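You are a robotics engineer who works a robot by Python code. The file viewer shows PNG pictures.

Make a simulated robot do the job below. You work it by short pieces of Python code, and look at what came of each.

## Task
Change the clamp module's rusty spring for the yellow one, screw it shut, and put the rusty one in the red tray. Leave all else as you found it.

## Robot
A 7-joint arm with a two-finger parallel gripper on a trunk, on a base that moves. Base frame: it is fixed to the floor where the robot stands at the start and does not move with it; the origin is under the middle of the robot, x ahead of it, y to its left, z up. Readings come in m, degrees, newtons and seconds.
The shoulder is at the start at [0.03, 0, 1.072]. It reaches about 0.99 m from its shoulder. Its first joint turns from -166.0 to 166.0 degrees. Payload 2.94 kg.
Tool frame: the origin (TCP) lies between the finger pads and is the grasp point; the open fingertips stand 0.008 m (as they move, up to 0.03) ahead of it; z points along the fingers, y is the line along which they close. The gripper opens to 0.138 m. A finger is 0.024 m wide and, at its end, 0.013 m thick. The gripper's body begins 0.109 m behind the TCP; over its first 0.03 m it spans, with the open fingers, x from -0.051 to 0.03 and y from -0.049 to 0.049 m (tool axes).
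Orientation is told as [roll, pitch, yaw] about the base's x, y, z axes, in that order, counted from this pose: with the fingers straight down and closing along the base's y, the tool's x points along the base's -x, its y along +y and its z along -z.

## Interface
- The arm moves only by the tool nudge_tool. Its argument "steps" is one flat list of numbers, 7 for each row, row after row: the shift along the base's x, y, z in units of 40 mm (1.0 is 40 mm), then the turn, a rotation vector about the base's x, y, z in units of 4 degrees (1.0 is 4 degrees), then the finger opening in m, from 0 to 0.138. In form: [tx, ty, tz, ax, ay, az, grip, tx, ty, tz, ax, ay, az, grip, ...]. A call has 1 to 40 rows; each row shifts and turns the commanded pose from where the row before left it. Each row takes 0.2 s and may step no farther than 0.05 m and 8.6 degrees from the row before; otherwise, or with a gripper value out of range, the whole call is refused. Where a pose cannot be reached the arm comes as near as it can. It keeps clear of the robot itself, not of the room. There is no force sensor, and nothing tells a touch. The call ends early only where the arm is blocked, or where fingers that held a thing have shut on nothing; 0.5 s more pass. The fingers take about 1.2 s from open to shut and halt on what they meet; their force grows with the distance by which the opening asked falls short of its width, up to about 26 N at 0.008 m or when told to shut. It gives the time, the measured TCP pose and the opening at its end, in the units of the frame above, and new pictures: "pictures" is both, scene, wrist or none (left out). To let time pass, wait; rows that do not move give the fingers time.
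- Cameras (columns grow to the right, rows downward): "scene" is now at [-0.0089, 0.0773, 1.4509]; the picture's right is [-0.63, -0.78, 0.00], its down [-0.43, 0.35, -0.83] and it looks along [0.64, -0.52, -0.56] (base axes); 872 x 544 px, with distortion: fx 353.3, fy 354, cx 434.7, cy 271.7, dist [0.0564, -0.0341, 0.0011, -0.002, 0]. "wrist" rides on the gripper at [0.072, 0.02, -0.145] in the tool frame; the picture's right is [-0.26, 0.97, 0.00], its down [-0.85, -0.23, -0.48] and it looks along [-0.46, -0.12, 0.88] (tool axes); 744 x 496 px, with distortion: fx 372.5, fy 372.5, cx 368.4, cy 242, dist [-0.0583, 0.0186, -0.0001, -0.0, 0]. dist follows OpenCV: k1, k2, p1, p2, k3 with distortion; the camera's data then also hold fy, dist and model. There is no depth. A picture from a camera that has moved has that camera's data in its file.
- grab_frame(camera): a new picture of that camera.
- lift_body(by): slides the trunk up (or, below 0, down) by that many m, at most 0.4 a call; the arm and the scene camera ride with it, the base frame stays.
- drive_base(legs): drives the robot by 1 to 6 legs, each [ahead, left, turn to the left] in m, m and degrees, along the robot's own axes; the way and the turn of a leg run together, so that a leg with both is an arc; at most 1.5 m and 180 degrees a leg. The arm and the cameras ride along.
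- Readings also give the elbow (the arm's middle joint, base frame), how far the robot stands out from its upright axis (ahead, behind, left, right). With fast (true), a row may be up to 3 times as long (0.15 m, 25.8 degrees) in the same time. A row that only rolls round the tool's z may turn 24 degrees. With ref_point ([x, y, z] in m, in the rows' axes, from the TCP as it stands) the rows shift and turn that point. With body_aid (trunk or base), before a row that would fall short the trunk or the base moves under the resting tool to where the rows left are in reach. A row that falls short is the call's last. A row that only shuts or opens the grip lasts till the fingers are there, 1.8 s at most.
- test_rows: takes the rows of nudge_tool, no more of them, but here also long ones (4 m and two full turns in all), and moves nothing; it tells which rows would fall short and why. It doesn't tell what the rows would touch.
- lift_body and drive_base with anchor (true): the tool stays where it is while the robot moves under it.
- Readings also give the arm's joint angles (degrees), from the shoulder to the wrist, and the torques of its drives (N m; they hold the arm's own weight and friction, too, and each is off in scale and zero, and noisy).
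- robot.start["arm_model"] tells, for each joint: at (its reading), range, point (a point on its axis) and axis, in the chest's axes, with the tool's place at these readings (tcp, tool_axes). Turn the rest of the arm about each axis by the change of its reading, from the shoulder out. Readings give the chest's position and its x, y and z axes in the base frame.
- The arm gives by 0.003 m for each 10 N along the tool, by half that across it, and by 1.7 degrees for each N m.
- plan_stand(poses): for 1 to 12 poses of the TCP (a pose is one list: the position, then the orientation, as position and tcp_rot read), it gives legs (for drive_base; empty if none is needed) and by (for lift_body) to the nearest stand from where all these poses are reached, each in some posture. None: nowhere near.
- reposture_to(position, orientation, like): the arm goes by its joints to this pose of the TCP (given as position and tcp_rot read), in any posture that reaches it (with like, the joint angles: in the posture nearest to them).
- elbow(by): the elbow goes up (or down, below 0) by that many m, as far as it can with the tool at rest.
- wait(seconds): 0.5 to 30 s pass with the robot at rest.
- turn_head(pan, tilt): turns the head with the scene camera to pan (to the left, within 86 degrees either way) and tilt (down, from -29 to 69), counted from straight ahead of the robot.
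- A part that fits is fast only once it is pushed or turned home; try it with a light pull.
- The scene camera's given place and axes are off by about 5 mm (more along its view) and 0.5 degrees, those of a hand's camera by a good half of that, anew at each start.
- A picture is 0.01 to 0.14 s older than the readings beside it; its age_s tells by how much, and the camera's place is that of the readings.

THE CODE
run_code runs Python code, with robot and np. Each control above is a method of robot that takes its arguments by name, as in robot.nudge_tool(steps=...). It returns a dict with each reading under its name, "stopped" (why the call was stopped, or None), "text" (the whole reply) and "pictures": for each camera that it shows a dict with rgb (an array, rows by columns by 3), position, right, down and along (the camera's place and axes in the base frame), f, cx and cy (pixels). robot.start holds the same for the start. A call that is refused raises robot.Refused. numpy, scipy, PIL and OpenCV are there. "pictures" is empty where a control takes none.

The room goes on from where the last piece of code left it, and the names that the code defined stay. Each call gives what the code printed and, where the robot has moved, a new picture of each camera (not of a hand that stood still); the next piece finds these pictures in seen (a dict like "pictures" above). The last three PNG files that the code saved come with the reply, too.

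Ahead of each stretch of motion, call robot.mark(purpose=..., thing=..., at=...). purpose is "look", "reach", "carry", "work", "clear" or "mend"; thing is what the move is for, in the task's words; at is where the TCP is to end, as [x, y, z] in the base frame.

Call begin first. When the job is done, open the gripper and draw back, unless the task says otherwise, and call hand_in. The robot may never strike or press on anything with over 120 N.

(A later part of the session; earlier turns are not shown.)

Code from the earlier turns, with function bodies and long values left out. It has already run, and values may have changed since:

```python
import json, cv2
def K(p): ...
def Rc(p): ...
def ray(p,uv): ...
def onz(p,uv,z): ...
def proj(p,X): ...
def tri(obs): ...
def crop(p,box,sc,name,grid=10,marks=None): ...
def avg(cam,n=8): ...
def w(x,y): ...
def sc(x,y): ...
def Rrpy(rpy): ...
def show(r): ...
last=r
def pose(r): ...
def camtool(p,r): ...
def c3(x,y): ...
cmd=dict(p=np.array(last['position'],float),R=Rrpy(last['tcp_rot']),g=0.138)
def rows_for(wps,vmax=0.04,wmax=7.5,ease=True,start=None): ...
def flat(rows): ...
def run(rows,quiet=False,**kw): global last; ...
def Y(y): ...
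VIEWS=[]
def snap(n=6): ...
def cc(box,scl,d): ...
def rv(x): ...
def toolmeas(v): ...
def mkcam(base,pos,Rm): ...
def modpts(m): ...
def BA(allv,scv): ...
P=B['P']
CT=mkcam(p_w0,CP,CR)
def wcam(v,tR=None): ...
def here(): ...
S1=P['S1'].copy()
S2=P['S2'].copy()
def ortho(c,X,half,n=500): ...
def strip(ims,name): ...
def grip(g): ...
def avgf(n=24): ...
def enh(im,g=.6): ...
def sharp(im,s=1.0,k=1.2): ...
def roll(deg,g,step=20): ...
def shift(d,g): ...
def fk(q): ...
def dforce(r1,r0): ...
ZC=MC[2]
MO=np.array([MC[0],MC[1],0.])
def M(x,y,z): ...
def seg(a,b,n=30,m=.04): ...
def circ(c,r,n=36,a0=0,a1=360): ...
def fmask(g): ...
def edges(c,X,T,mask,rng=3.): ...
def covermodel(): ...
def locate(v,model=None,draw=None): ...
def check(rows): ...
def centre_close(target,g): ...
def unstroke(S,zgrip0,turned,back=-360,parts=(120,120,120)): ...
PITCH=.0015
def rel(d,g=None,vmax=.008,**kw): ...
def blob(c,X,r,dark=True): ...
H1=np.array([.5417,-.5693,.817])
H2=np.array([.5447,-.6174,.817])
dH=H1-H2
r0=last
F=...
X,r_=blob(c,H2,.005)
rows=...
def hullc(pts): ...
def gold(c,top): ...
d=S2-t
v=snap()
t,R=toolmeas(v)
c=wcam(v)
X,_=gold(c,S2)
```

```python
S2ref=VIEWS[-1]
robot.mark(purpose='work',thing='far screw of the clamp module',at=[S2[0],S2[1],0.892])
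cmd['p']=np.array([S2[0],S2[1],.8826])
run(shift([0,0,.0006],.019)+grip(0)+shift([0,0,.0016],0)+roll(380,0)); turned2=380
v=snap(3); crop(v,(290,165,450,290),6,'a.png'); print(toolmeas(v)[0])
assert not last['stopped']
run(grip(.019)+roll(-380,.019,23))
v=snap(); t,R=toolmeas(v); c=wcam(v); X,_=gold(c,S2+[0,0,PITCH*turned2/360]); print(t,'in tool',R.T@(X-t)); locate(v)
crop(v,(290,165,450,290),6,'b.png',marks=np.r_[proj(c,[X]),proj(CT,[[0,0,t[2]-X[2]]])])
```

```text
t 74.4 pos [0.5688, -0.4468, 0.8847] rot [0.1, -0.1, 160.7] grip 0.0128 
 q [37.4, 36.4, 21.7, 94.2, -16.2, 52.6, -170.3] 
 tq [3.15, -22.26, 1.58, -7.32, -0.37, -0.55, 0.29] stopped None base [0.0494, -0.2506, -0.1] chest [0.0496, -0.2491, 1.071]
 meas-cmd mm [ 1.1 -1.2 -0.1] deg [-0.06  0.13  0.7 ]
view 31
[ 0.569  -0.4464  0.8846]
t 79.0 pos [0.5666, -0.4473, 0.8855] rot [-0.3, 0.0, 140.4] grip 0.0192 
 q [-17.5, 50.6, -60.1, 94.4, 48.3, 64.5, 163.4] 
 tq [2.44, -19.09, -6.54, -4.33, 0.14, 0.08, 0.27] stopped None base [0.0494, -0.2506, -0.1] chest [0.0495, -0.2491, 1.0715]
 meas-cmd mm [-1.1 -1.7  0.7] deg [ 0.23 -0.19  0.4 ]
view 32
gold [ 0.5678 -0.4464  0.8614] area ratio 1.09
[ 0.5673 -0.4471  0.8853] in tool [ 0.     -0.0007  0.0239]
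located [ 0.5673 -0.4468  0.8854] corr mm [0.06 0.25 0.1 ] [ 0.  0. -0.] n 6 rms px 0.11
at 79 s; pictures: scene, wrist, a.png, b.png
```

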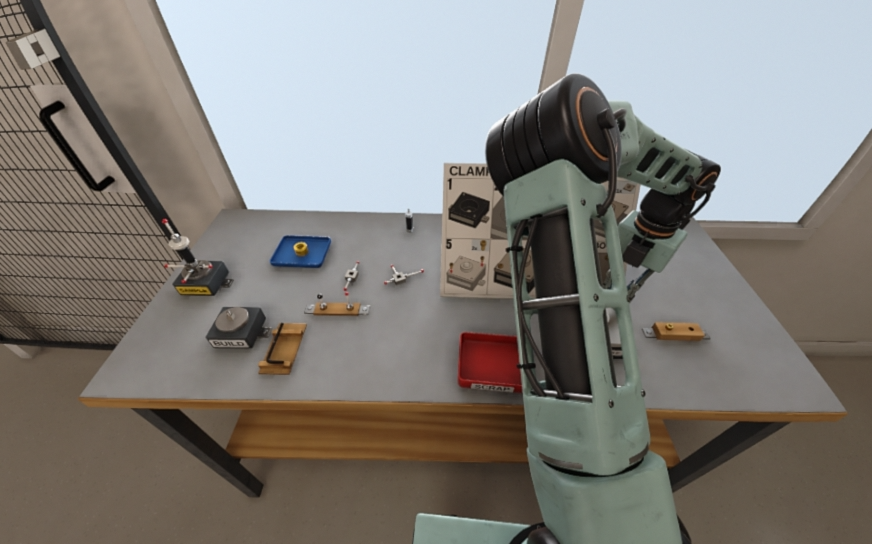

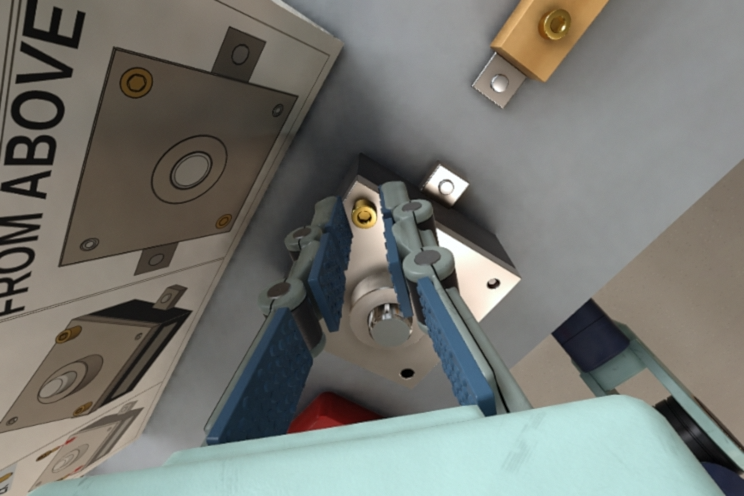

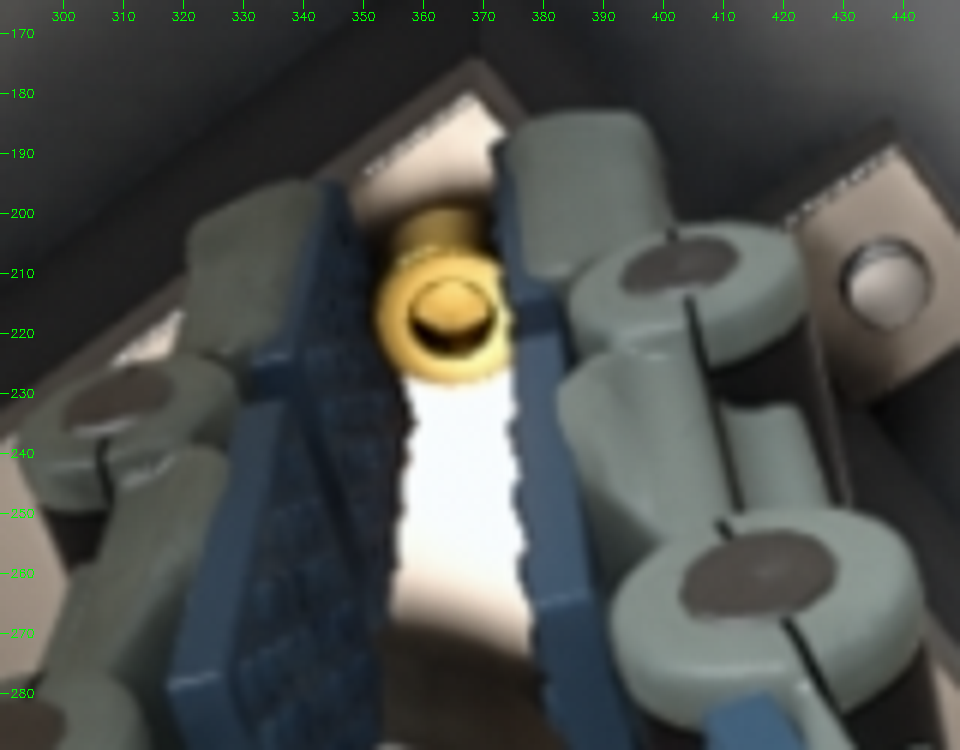

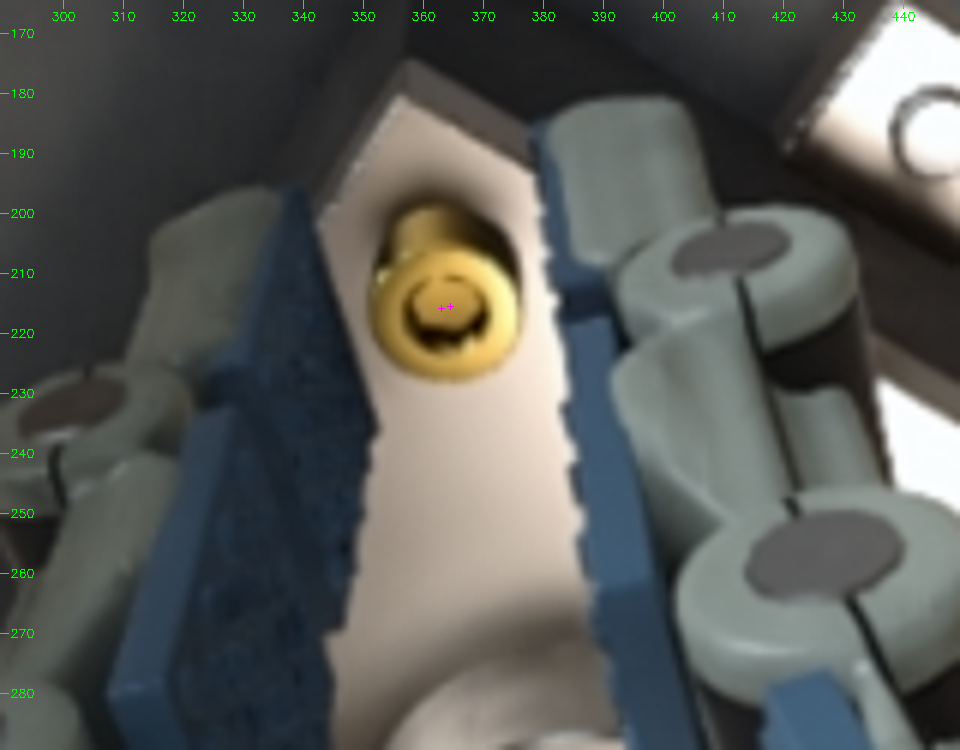

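```python
def centre_rows(top,g,depth=.0232):
    v=snap(3); t,R=toolmeas(v); X,ar=gold(wcam(v),top); assert .8<ar<1.3
    d=X-(t+R[:,2]*depth); print('centre by',(d*1e3).round(1)); assert np.abs(d).max()<.004
    cmd['p']=np.array(top)+[0,0,depth]-d
    return shift(d,g) if np.abs(d).max()>.0005 else []
for k in range(3):
    top=S2+[0,0,PITCH*turned2/360]
    rows=centre_rows(top,.019)+grip(0)+shift([0,0,.0014 if k<2 else .0045],0)+roll(380,0)
    run(rows); turned2+=380
    assert not last['stopped']
    if k<2: run(grip(.019)+roll(-380,.019,23),quiet=True)
v=snap(3); crop(v,(290,165,450,290),6,'a.png'); print(toolmeas(v)[0]); locate(v)
ps=avg('scene',4); crop(ps,(565,270,655,345),12,'b.png')
```

```text
view 33
gold [ 0.5678 -0.4464  0.8614] area ratio 1.09
centre by [ 0.5  0.5 -0.7]
t 84.4 pos [0.5684, -0.4461, 0.8873] rot [0.1, 0.1, 160.5] grip 0.0114 
 q [40.0, 36.8, 25.4, 94.1, -18.8, 53.2, -168.3] 
 tq [2.62, -18.19, 1.91, -4.87, 0.08, 0.15, 0.19] stopped None base [0.0494, -0.2506, -0.1] chest [0.0493, -0.2489, 1.0714]
 meas-cmd mm [ 0.7 -0.5  1.3] deg [-0.13 -0.06  0.5 ]
view 34
gold [ 0.5696 -0.4472  0.863 ] area ratio 1.12
centre by [ 0.2 -1.2 -0.1]
t 94.3 pos [0.5684, -0.4461, 0.8882] rot [0.0, -0.1, 160.3] grip 0.0116 
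 q [40.8, 37.1, 26.6, 93.9, -19.6, 53.7, -167.6] 
 tq [3.59, -19.19, 1.37, -6.77, -0.71, -0.95, 0.24] stopped None base [0.0494, -0.2506, -0.1] chest [0.0497, -0.2496, 1.0725]
 meas-cmd mm [ 0.7 -0.5  0.6] deg [0.03 0.09 0.3 ]
view 35
gold [ 0.5705 -0.4463  0.8646] area ratio 1.18
centre by [-0.1  0.   0.7]
t 104.6 pos [0.5701, -0.4484, 0.8933] rot [0.2, 0.1, 160.4] grip 0.0117 
 q [41.1, 36.8, 27.1, 93.6, -19.9, 54.3, -167.7] 
 tq [2.8, -19.48, 2.02, -6.19, -0.11, 0.1, 0.26] stopped None base [0.0494, -0.2506, -0.1] chest [0.0499, -0.2499, 1.0726]
 meas-cmd mm [ 2.4 -2.8  1. ] deg [-0.22 -0.03  0.4 ]
view 36
[ 0.5705 -0.4471  0.8934]
located [ 0.5693 -0.4472  0.8935] corr mm [-1.19 -0.04  0.16] [-0.    0.01 -0.  ] n 3 rms px 0.35
at 105 s; pictures: scene, wrist, a.png, b.png
```

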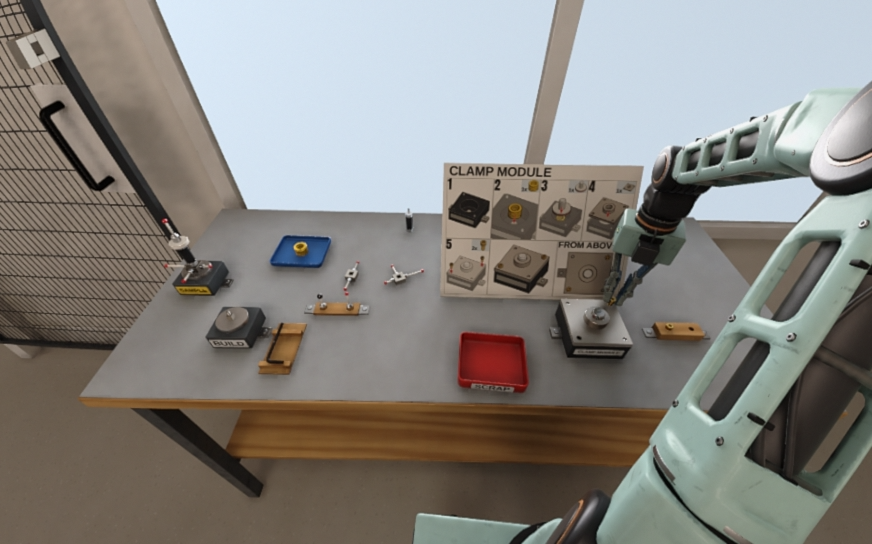

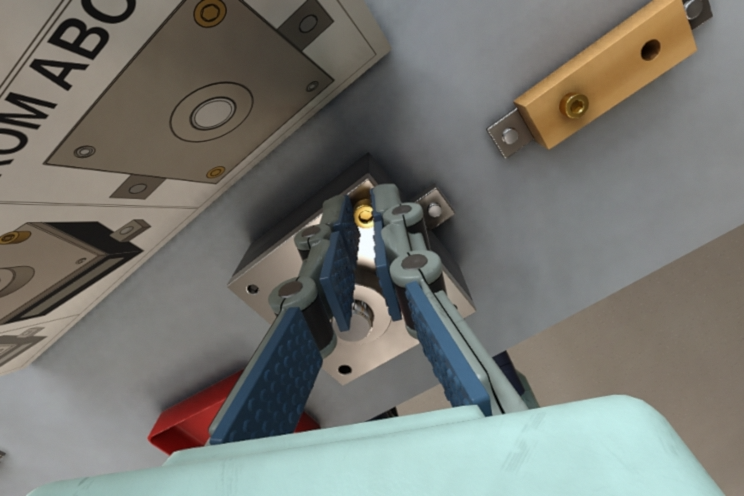

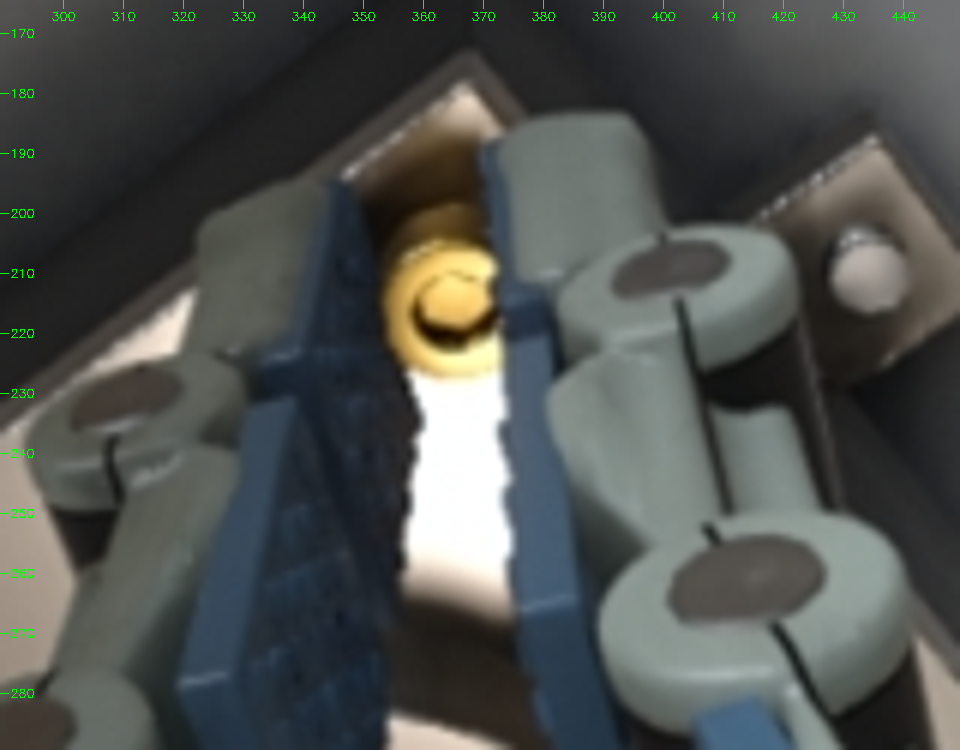

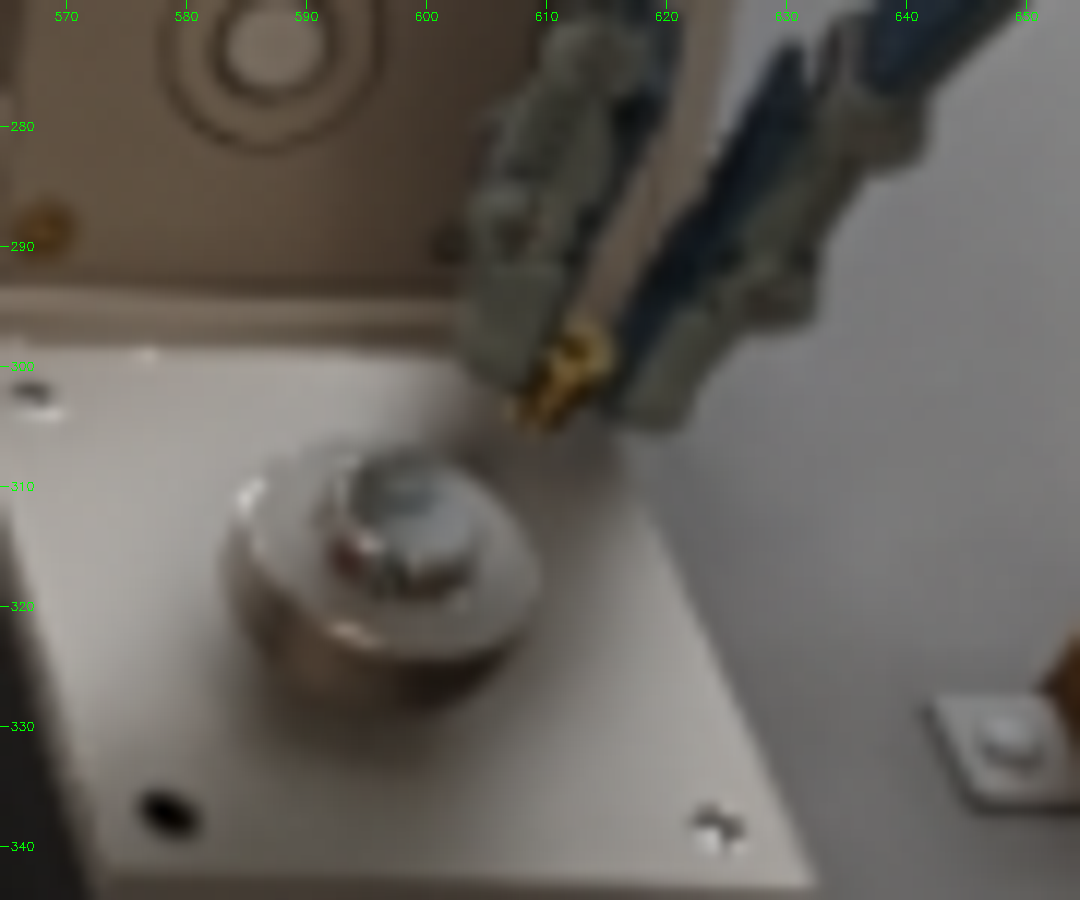

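```python
robot.mark(purpose='carry',thing='far screw to the screw rack',at=[H2[0],H2[1],0.850])
cmd['p']=np.array([.5695,-.4472,.8934]); cmd['R']=Y(160)
a=np.array([S2[0],S2[1],.912])
rows=rows_for([([S2[0],S2[1],.897],Y(160),0),(a,Y(160),0)],vmax=.006,ease=False)+rows_for([([S2[0]-.003,S2[1]-.02,.917],Y(155),0),([H2[0]+.003,H2[1]+.02,.905],Y(115),0),([H2[0],H2[1],.874],Y(110),0)],start=(a,Y(160),0))
check(rows); run(rows)
v=snap(); t,R=toolmeas(v); c=wcam(v); print(t)
crop(v,(270,120,500,290),6,'a.png',marks=proj(c,[H1,H2,P['T3']]))
mk=[proj(CT,circ([0.,0,z],r_,24)[0]) for z,r_ in[(.0235,.0061),(.047,.0037)]]
crop(v,(335,170,395,235),16,'b.png',marks=np.vstack(mk+[proj(c,circ(H2,.005,24)[0])]))
```

```text
t 107.4 pos [0.5425, -0.6165, 0.872] rot [-0.1, -0.1, 110.3] grip 0.0117 
 q [47.1, 45.6, 14.4, 77.8, -12.0, 58.0, -141.0] 
 tq [1.92, -23.29, 1.12, -6.25, 0.0, 0.06, 0.27] stopped None base [0.0494, -0.2506, -0.1] chest [0.0499, -0.2498, 1.0725]
 meas-cmd mm [-2.2  0.9 -2. ] deg [ 0.13 -0.06  0.3 ]
view 37
[ 0.5436 -0.6169  0.8722]
at 107 s; pictures: scene, wrist, a.png, b.png
```

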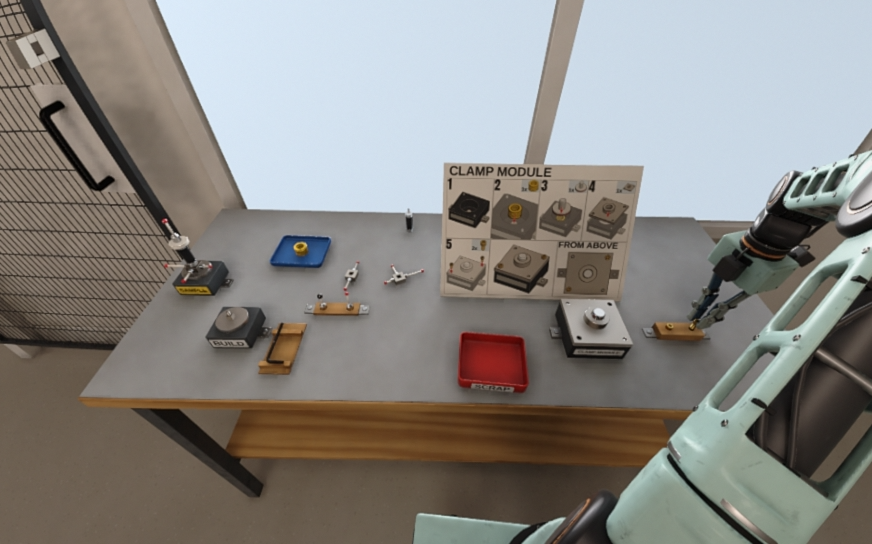

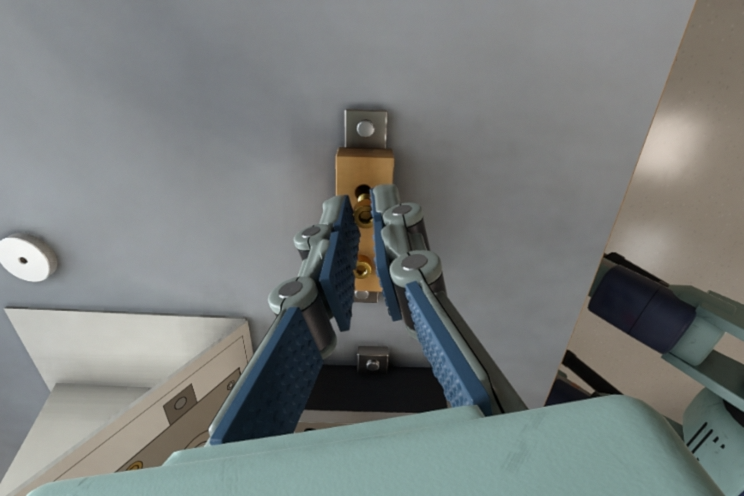

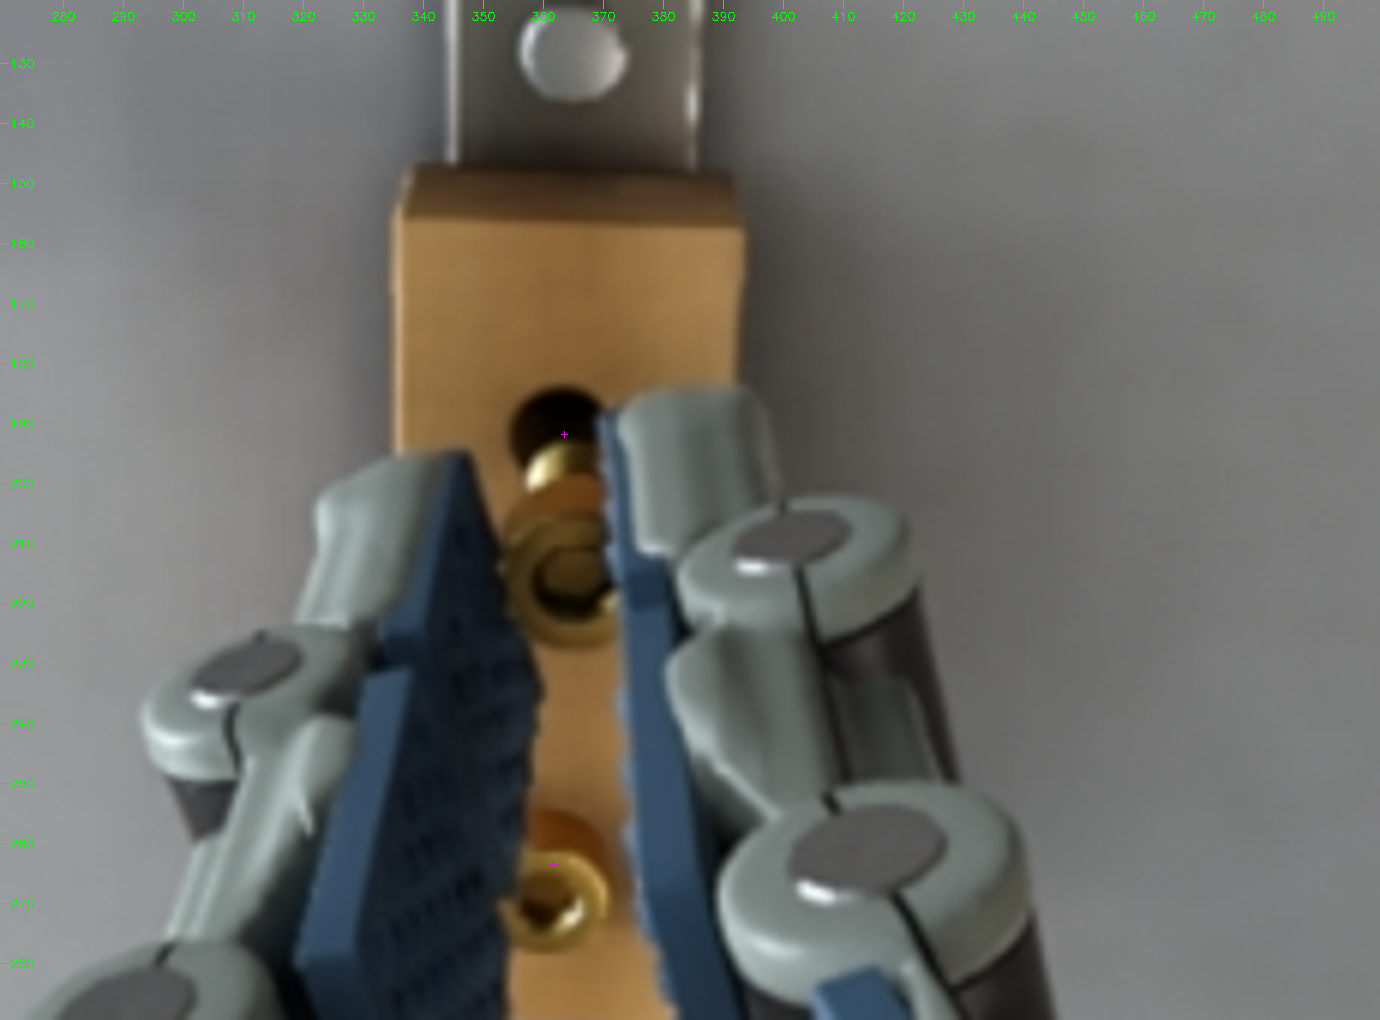

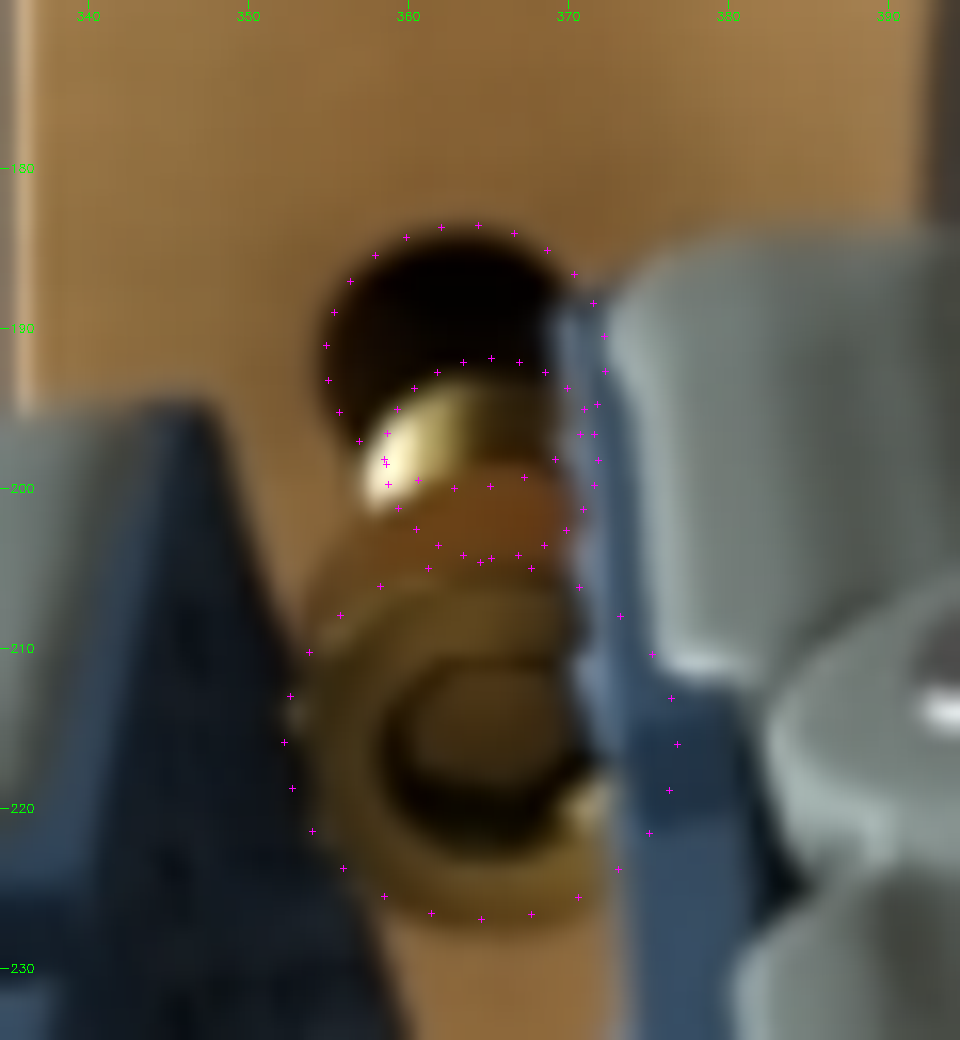

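```python
X=onz(c,(363.0,192.1),.817); tip=t+R@np.array([-.0004,-.0002,.047]); d=X-tip; print(d)
rel([d[0],d[1],-.005],vmax=.006,quiet=True); r0=last
rel([0,0,-.012],vmax=.006); F=dforce(last,r0); print(F)
if F[2]>-5:
    rel([0,0,.8495-here()[0][2]],vmax=.003); F=dforce(last,r0); print(F)
v=snap(); t,R=toolmeas(v); c=wcam(v); print(t)
crop(v,(270,120,500,290),6,'a.png',marks=proj(c,[H1,H2]))
```

```text
[ 0.0014 -0.0008 -0.0082]
t 109.1 pos [0.5457, -0.6189, 0.8563] rot [-0.2, 0.0, 110.4] grip 0.0117 
 q [46.9, 47.3, 14.1, 77.6, -12.4, 56.5, -140.9] 
 tq [2.17, -22.82, 1.51, -5.66, -0.03, 0.05, 0.27] stopped None base [0.0494, -0.2506, -0.1] chest [0.0499, -0.2499, 1.0725]
 meas-cmd mm [-0.4 -0.7 -0.7] deg [ 0.07 -0.19  0.4 ]
[ 0.2 -0.1 -0.5]
t 110.0 pos [0.5453, -0.6183, 0.8523] rot [-0.2, 0.1, 110.4] grip 0.0117 
 q [46.8, 47.7, 14.1, 77.7, -12.5, 56.1, -140.8] 
 tq [2.48, -20.03, 1.22, -5.2, 0.02, -0.01, 0.21] stopped None base [0.0494, -0.2506, -0.1] chest [0.0496, -0.2496, 1.0726]
 meas-cmd mm [-0.8 -0.1  1.6] deg [-0.02 -0.22  0.4 ]
[ 0.4 -0.3 -4.5]
view 38
[ 0.5462 -0.6179  0.8517]
at 110 s; pictures: scene, wrist, a.png
```

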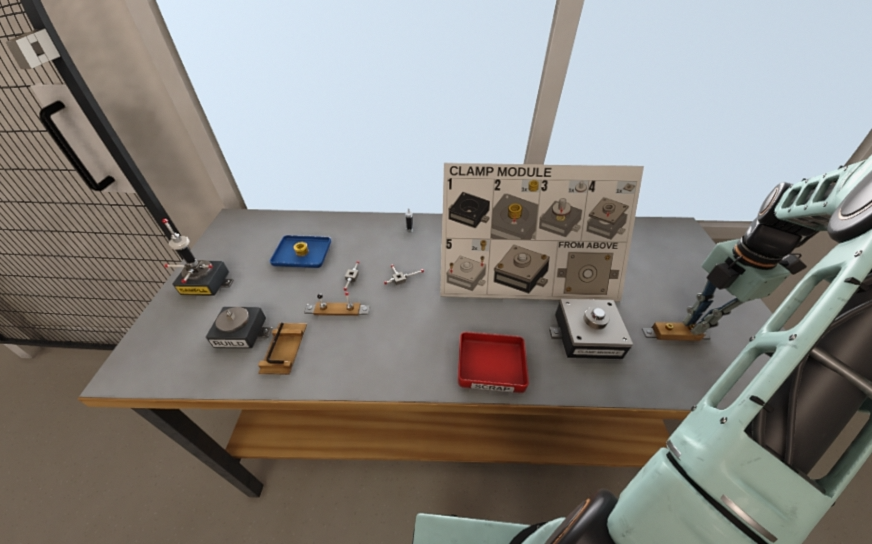

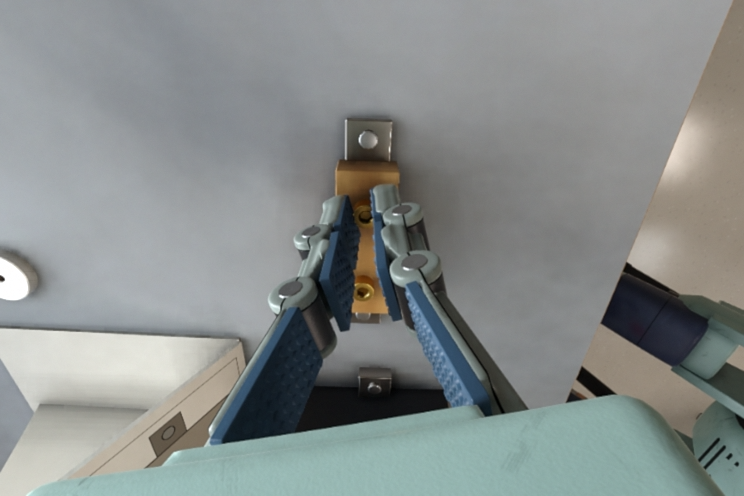

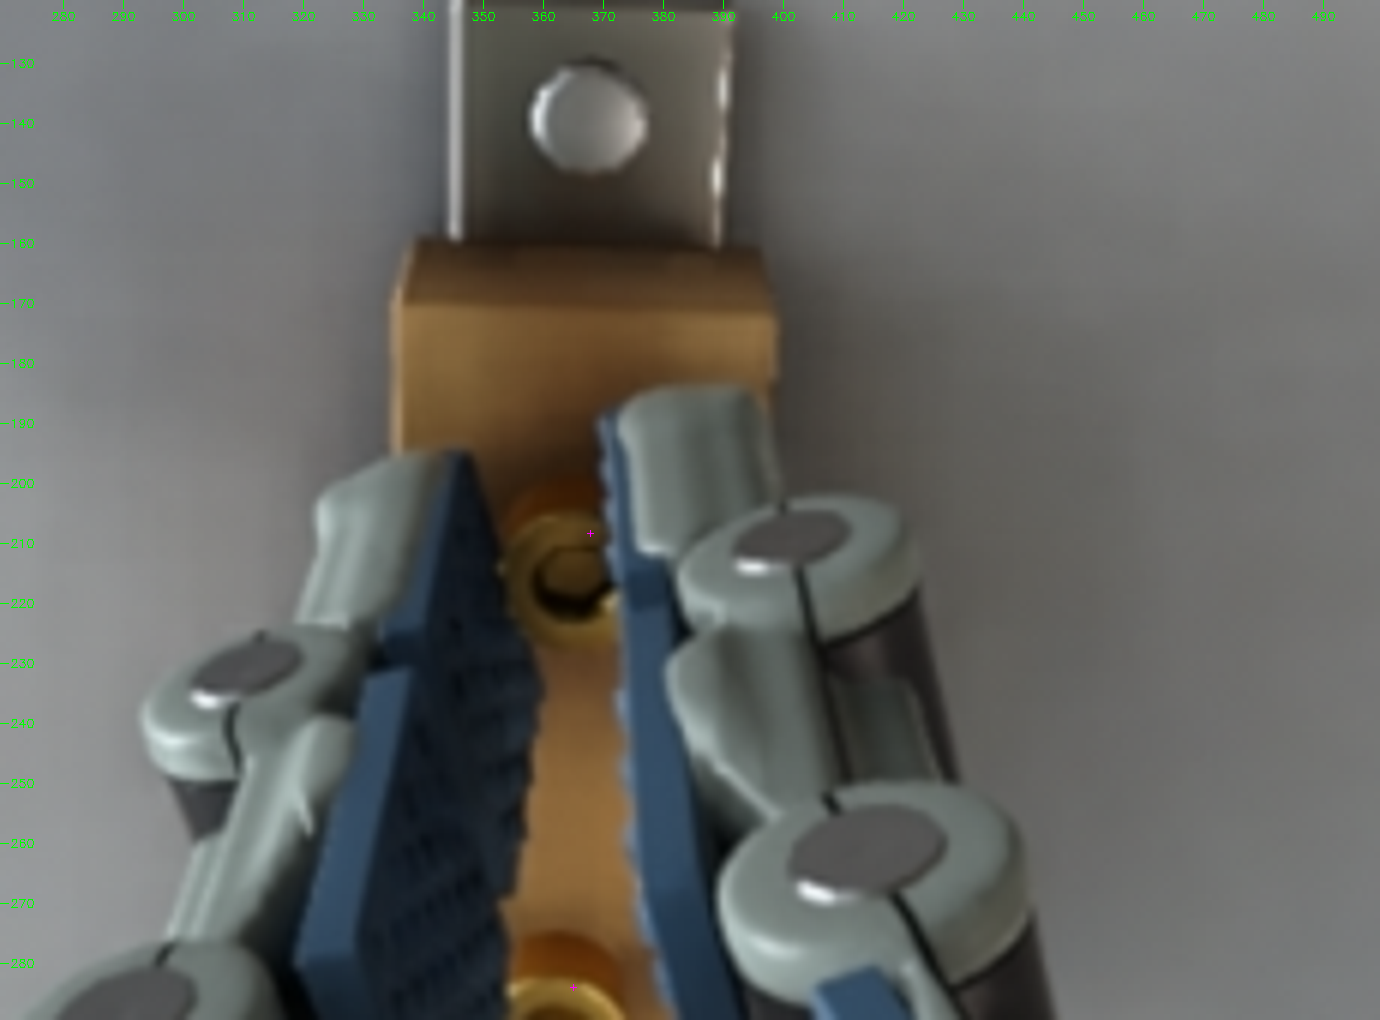

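```python
robot.mark(purpose='clear',thing='far screw in the rack',at=[H2[0],H2[1],0.875])
run(grip(.022),quiet=True)
cmd['p']=np.array([.5455,-.618,.8505])
robot.mark(purpose='reach',thing="the clamp module's cover",at=[MO[0],MO[1],0.884])
rows=rows_for([([H2[0],H2[1],.875],Y(110),.022),([.54,-.59,.915],Y(100),.058),([MO[0],MO[1]-.03,.925],Y(70),.058),([MO[0],MO[1],.918],Y(66),.058)],wmax=8.4,vmax=.035)
check(rows); run(rows)
v=snap(); t,R=locate(v); c=wcam(v,(t,R))
mk=[proj(c,circ(M(0,0,z),r_,24)[0]) for z,r_ in[(ZC+.015,.0215),(ZC,.0215),(.8772,.01)]]
crop(v,(200,40,540,330),4,'a.png',marks=np.vstack(mk+[proj(c,[P[k] for k in('FL','FR','BR','BL','DF','DB')])]))
```

```text
t 113.2 pos [0.5207, -0.4043, 0.9173] rot [0.1, 0.2, 66.5] grip 0.0577 
 q [26.2, 24.1, 8.9, 106.2, -4.9, 50.1, -81.5] 
 tq [2.85, -17.23, 0.39, -5.48, 0.15, 0.22, 0.18] stopped None base [0.0494, -0.2506, -0.1] chest [0.05, -0.2499, 1.0725]
 meas-cmd mm [-0.4  0.4 -0.7] deg [-0.14  0.17  0.5 ]
view 39
located [ 0.5203 -0.404   0.9161] corr mm [-0.04  0.45 -0.55] [0.01 0.01 0.01] n 86 rms px 0.3
at 113 s; pictures: scene, wrist, a.png
```

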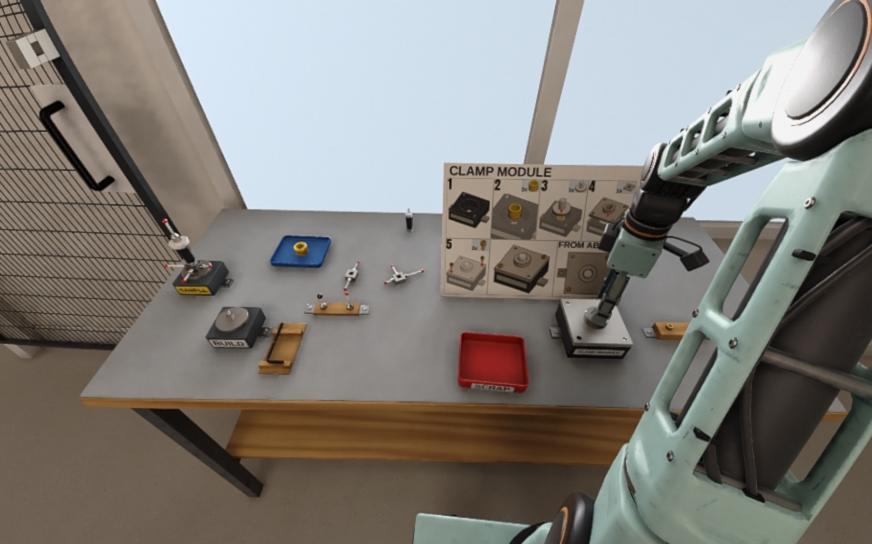

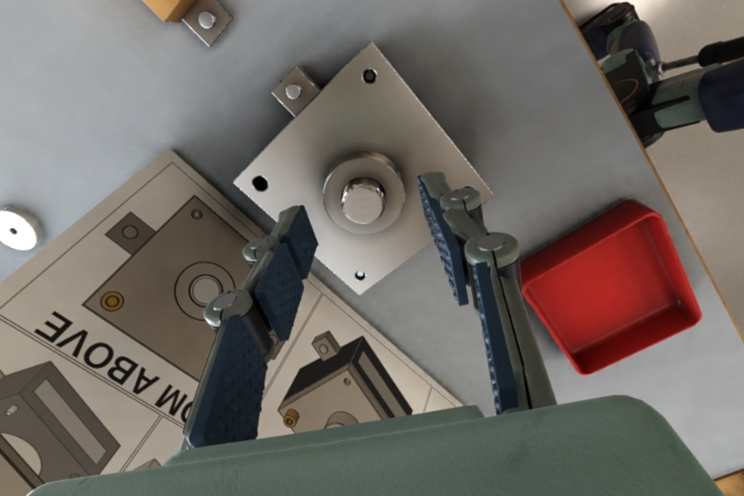

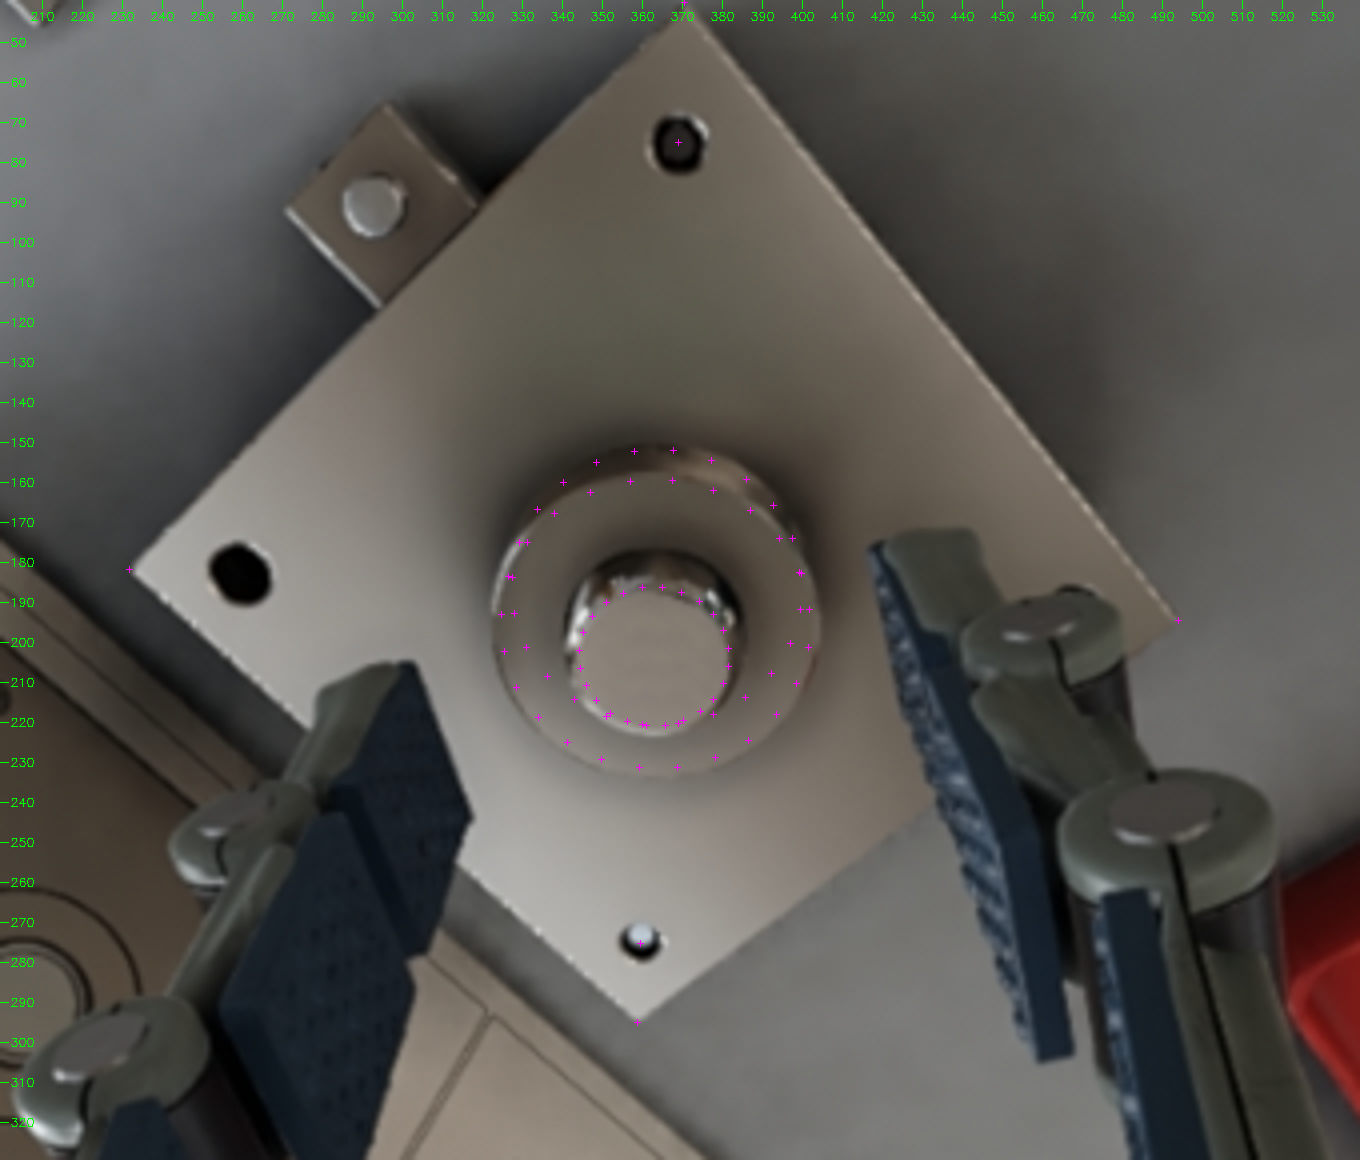

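```python
v39=v
cmd['p']=t.copy()
run(rows_for([([MO[0],MO[1],.8838],Y(66),.058)],vmax=.012),quiet=True)
v=snap(3); t,R=locate(v); d=M(0,0,.8835)-t; print(d)
run((shift(d,.058) if np.abs(d).max()>.0007 else [])+grip(0))
vcov=snap(); t,R=locate(vcov); rcov=last
crop(vcov,(150,0,600,380),3,'a.png',grid=20)
```

```text
view 40
located [ 0.5217 -0.4046  0.8835] corr mm [-0.17  1.07 -0.78] [ 0.01  0.01 -0.02] n 80 rms px 0.33
[-0.0006 -0.0001 -0.    ]
t 115.3 pos [0.5215, -0.4047, 0.8845] rot [0.2, 0.0, 66.5] grip 0.0454 
 q [26.1, 27.5, 8.6, 107.2, -5.5, 45.9, -81.3] 
 tq [2.38, -17.5, 0.21, -5.44, 0.04, 0.25, 0.24] stopped None base [0.0494, -0.2506, -0.1] chest [0.0499, -0.2499, 1.0725]
 meas-cmd mm [ 0.4 -0.   0.7] deg [0.08 0.18 0.5 ]
view 41
located [ 0.5213 -0.4046  0.8838] corr mm [-0.25  0.99 -0.67] [ 0.01  0.01 -0.02] n 80 rms px 0.26
at 115 s; pictures: scene, wrist, a.png
```

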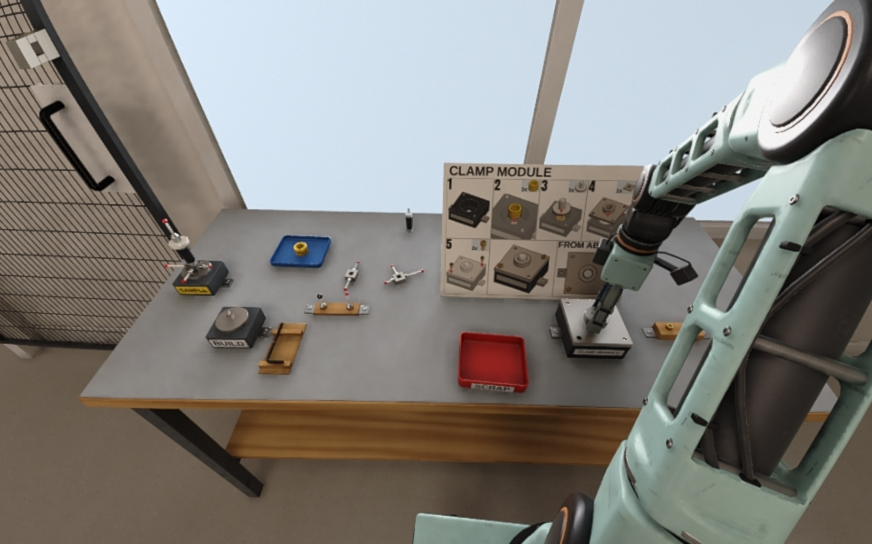

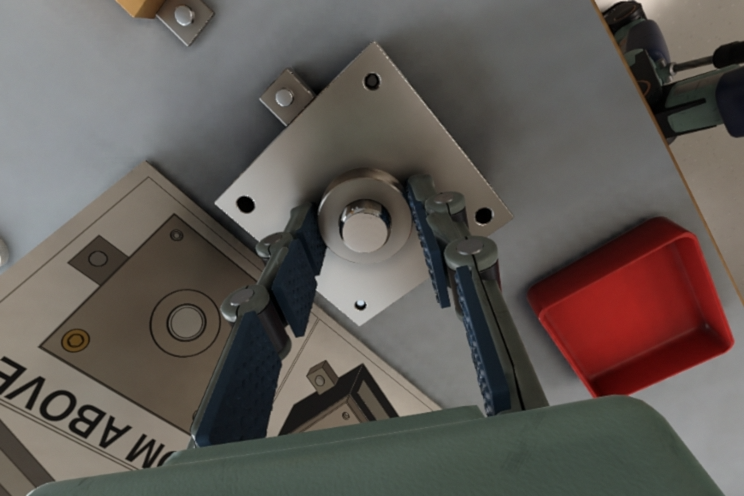

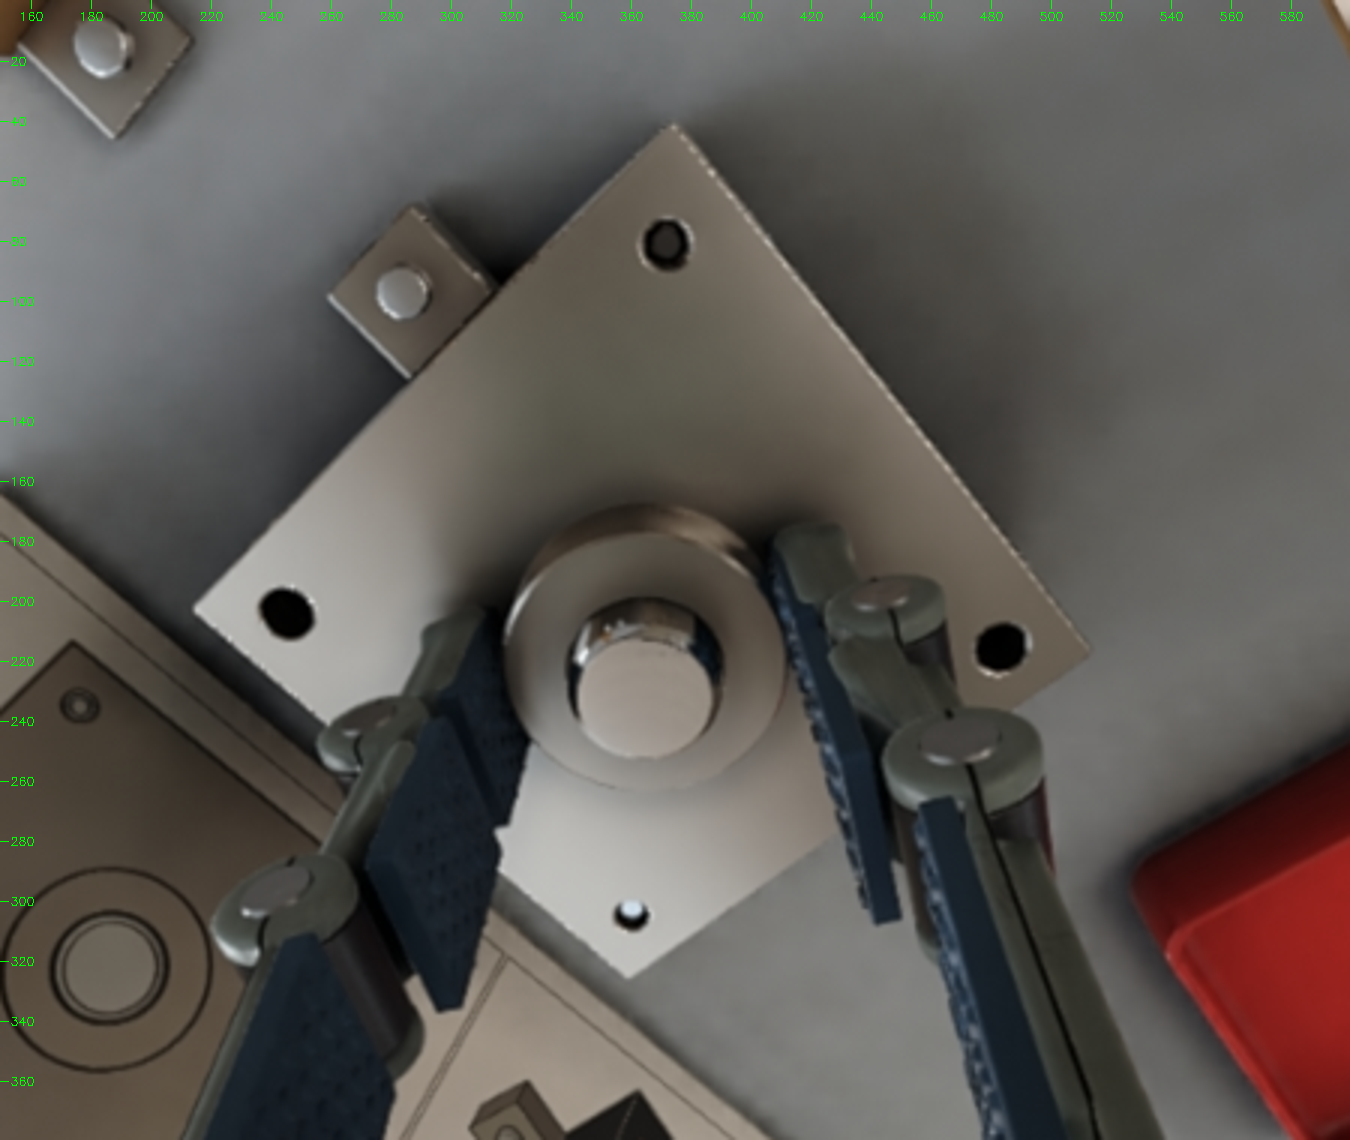

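```python
CV=np.array([.45,-.585])
robot.mark(purpose='carry',thing="the clamp module's cover, to the bench",at=[CV[0],CV[1],0.840])
cmd['p']=t.copy()
rel([0,0,.012],vmax=.005); F=dforce(last,rcov); print(F)
vcov1=snap()
if F[2]<12:
    rel([0,0,.030],vmax=.01); print(dforce(last,rcov))
    vcov2=snap(); crop(vcov2,(150,0,600,380),3,'a.png',grid=20)
ps=avg('scene',4); crop(ps,(540,260,730,420),7,'b.png')
```

```text
t 116.6 pos [0.5219, -0.4048, 0.8971] rot [0.2, 0.0, 66.5] grip 0.0454 
 q [26.2, 26.3, 8.8, 106.6, -5.3, 47.7, -81.5] 
 tq [2.5, -22.09, 0.78, -8.29, 0.11, -0.07, 0.19] stopped None base [0.0494, -0.2506, -0.1] chest [0.0503, -0.25, 1.0725]
 meas-cmd mm [ 0.6 -0.2  1.3] deg [0.08 0.18 0.5 ]
[1.1 0.  9. ]
view 42
t 118.0 pos [0.522, -0.4055, 0.9262] rot [0.2, 0.0, 66.5] grip 0.0454 
 q [26.6, 23.6, 9.1, 105.2, -4.6, 51.8, -82.0] 
 tq [2.32, -22.71, 0.48, -8.55, 0.05, 0.12, 0.2] stopped None base [0.0494, -0.2506, -0.1] chest [0.0511, -0.2495, 1.0718]
 meas-cmd mm [ 0.7 -0.9  0.4] deg [0.08 0.18 0.5 ]
[ 0.4 -0.1 10.6]
view 43
at 118 s; pictures: scene, wrist, a.png, b.png
```

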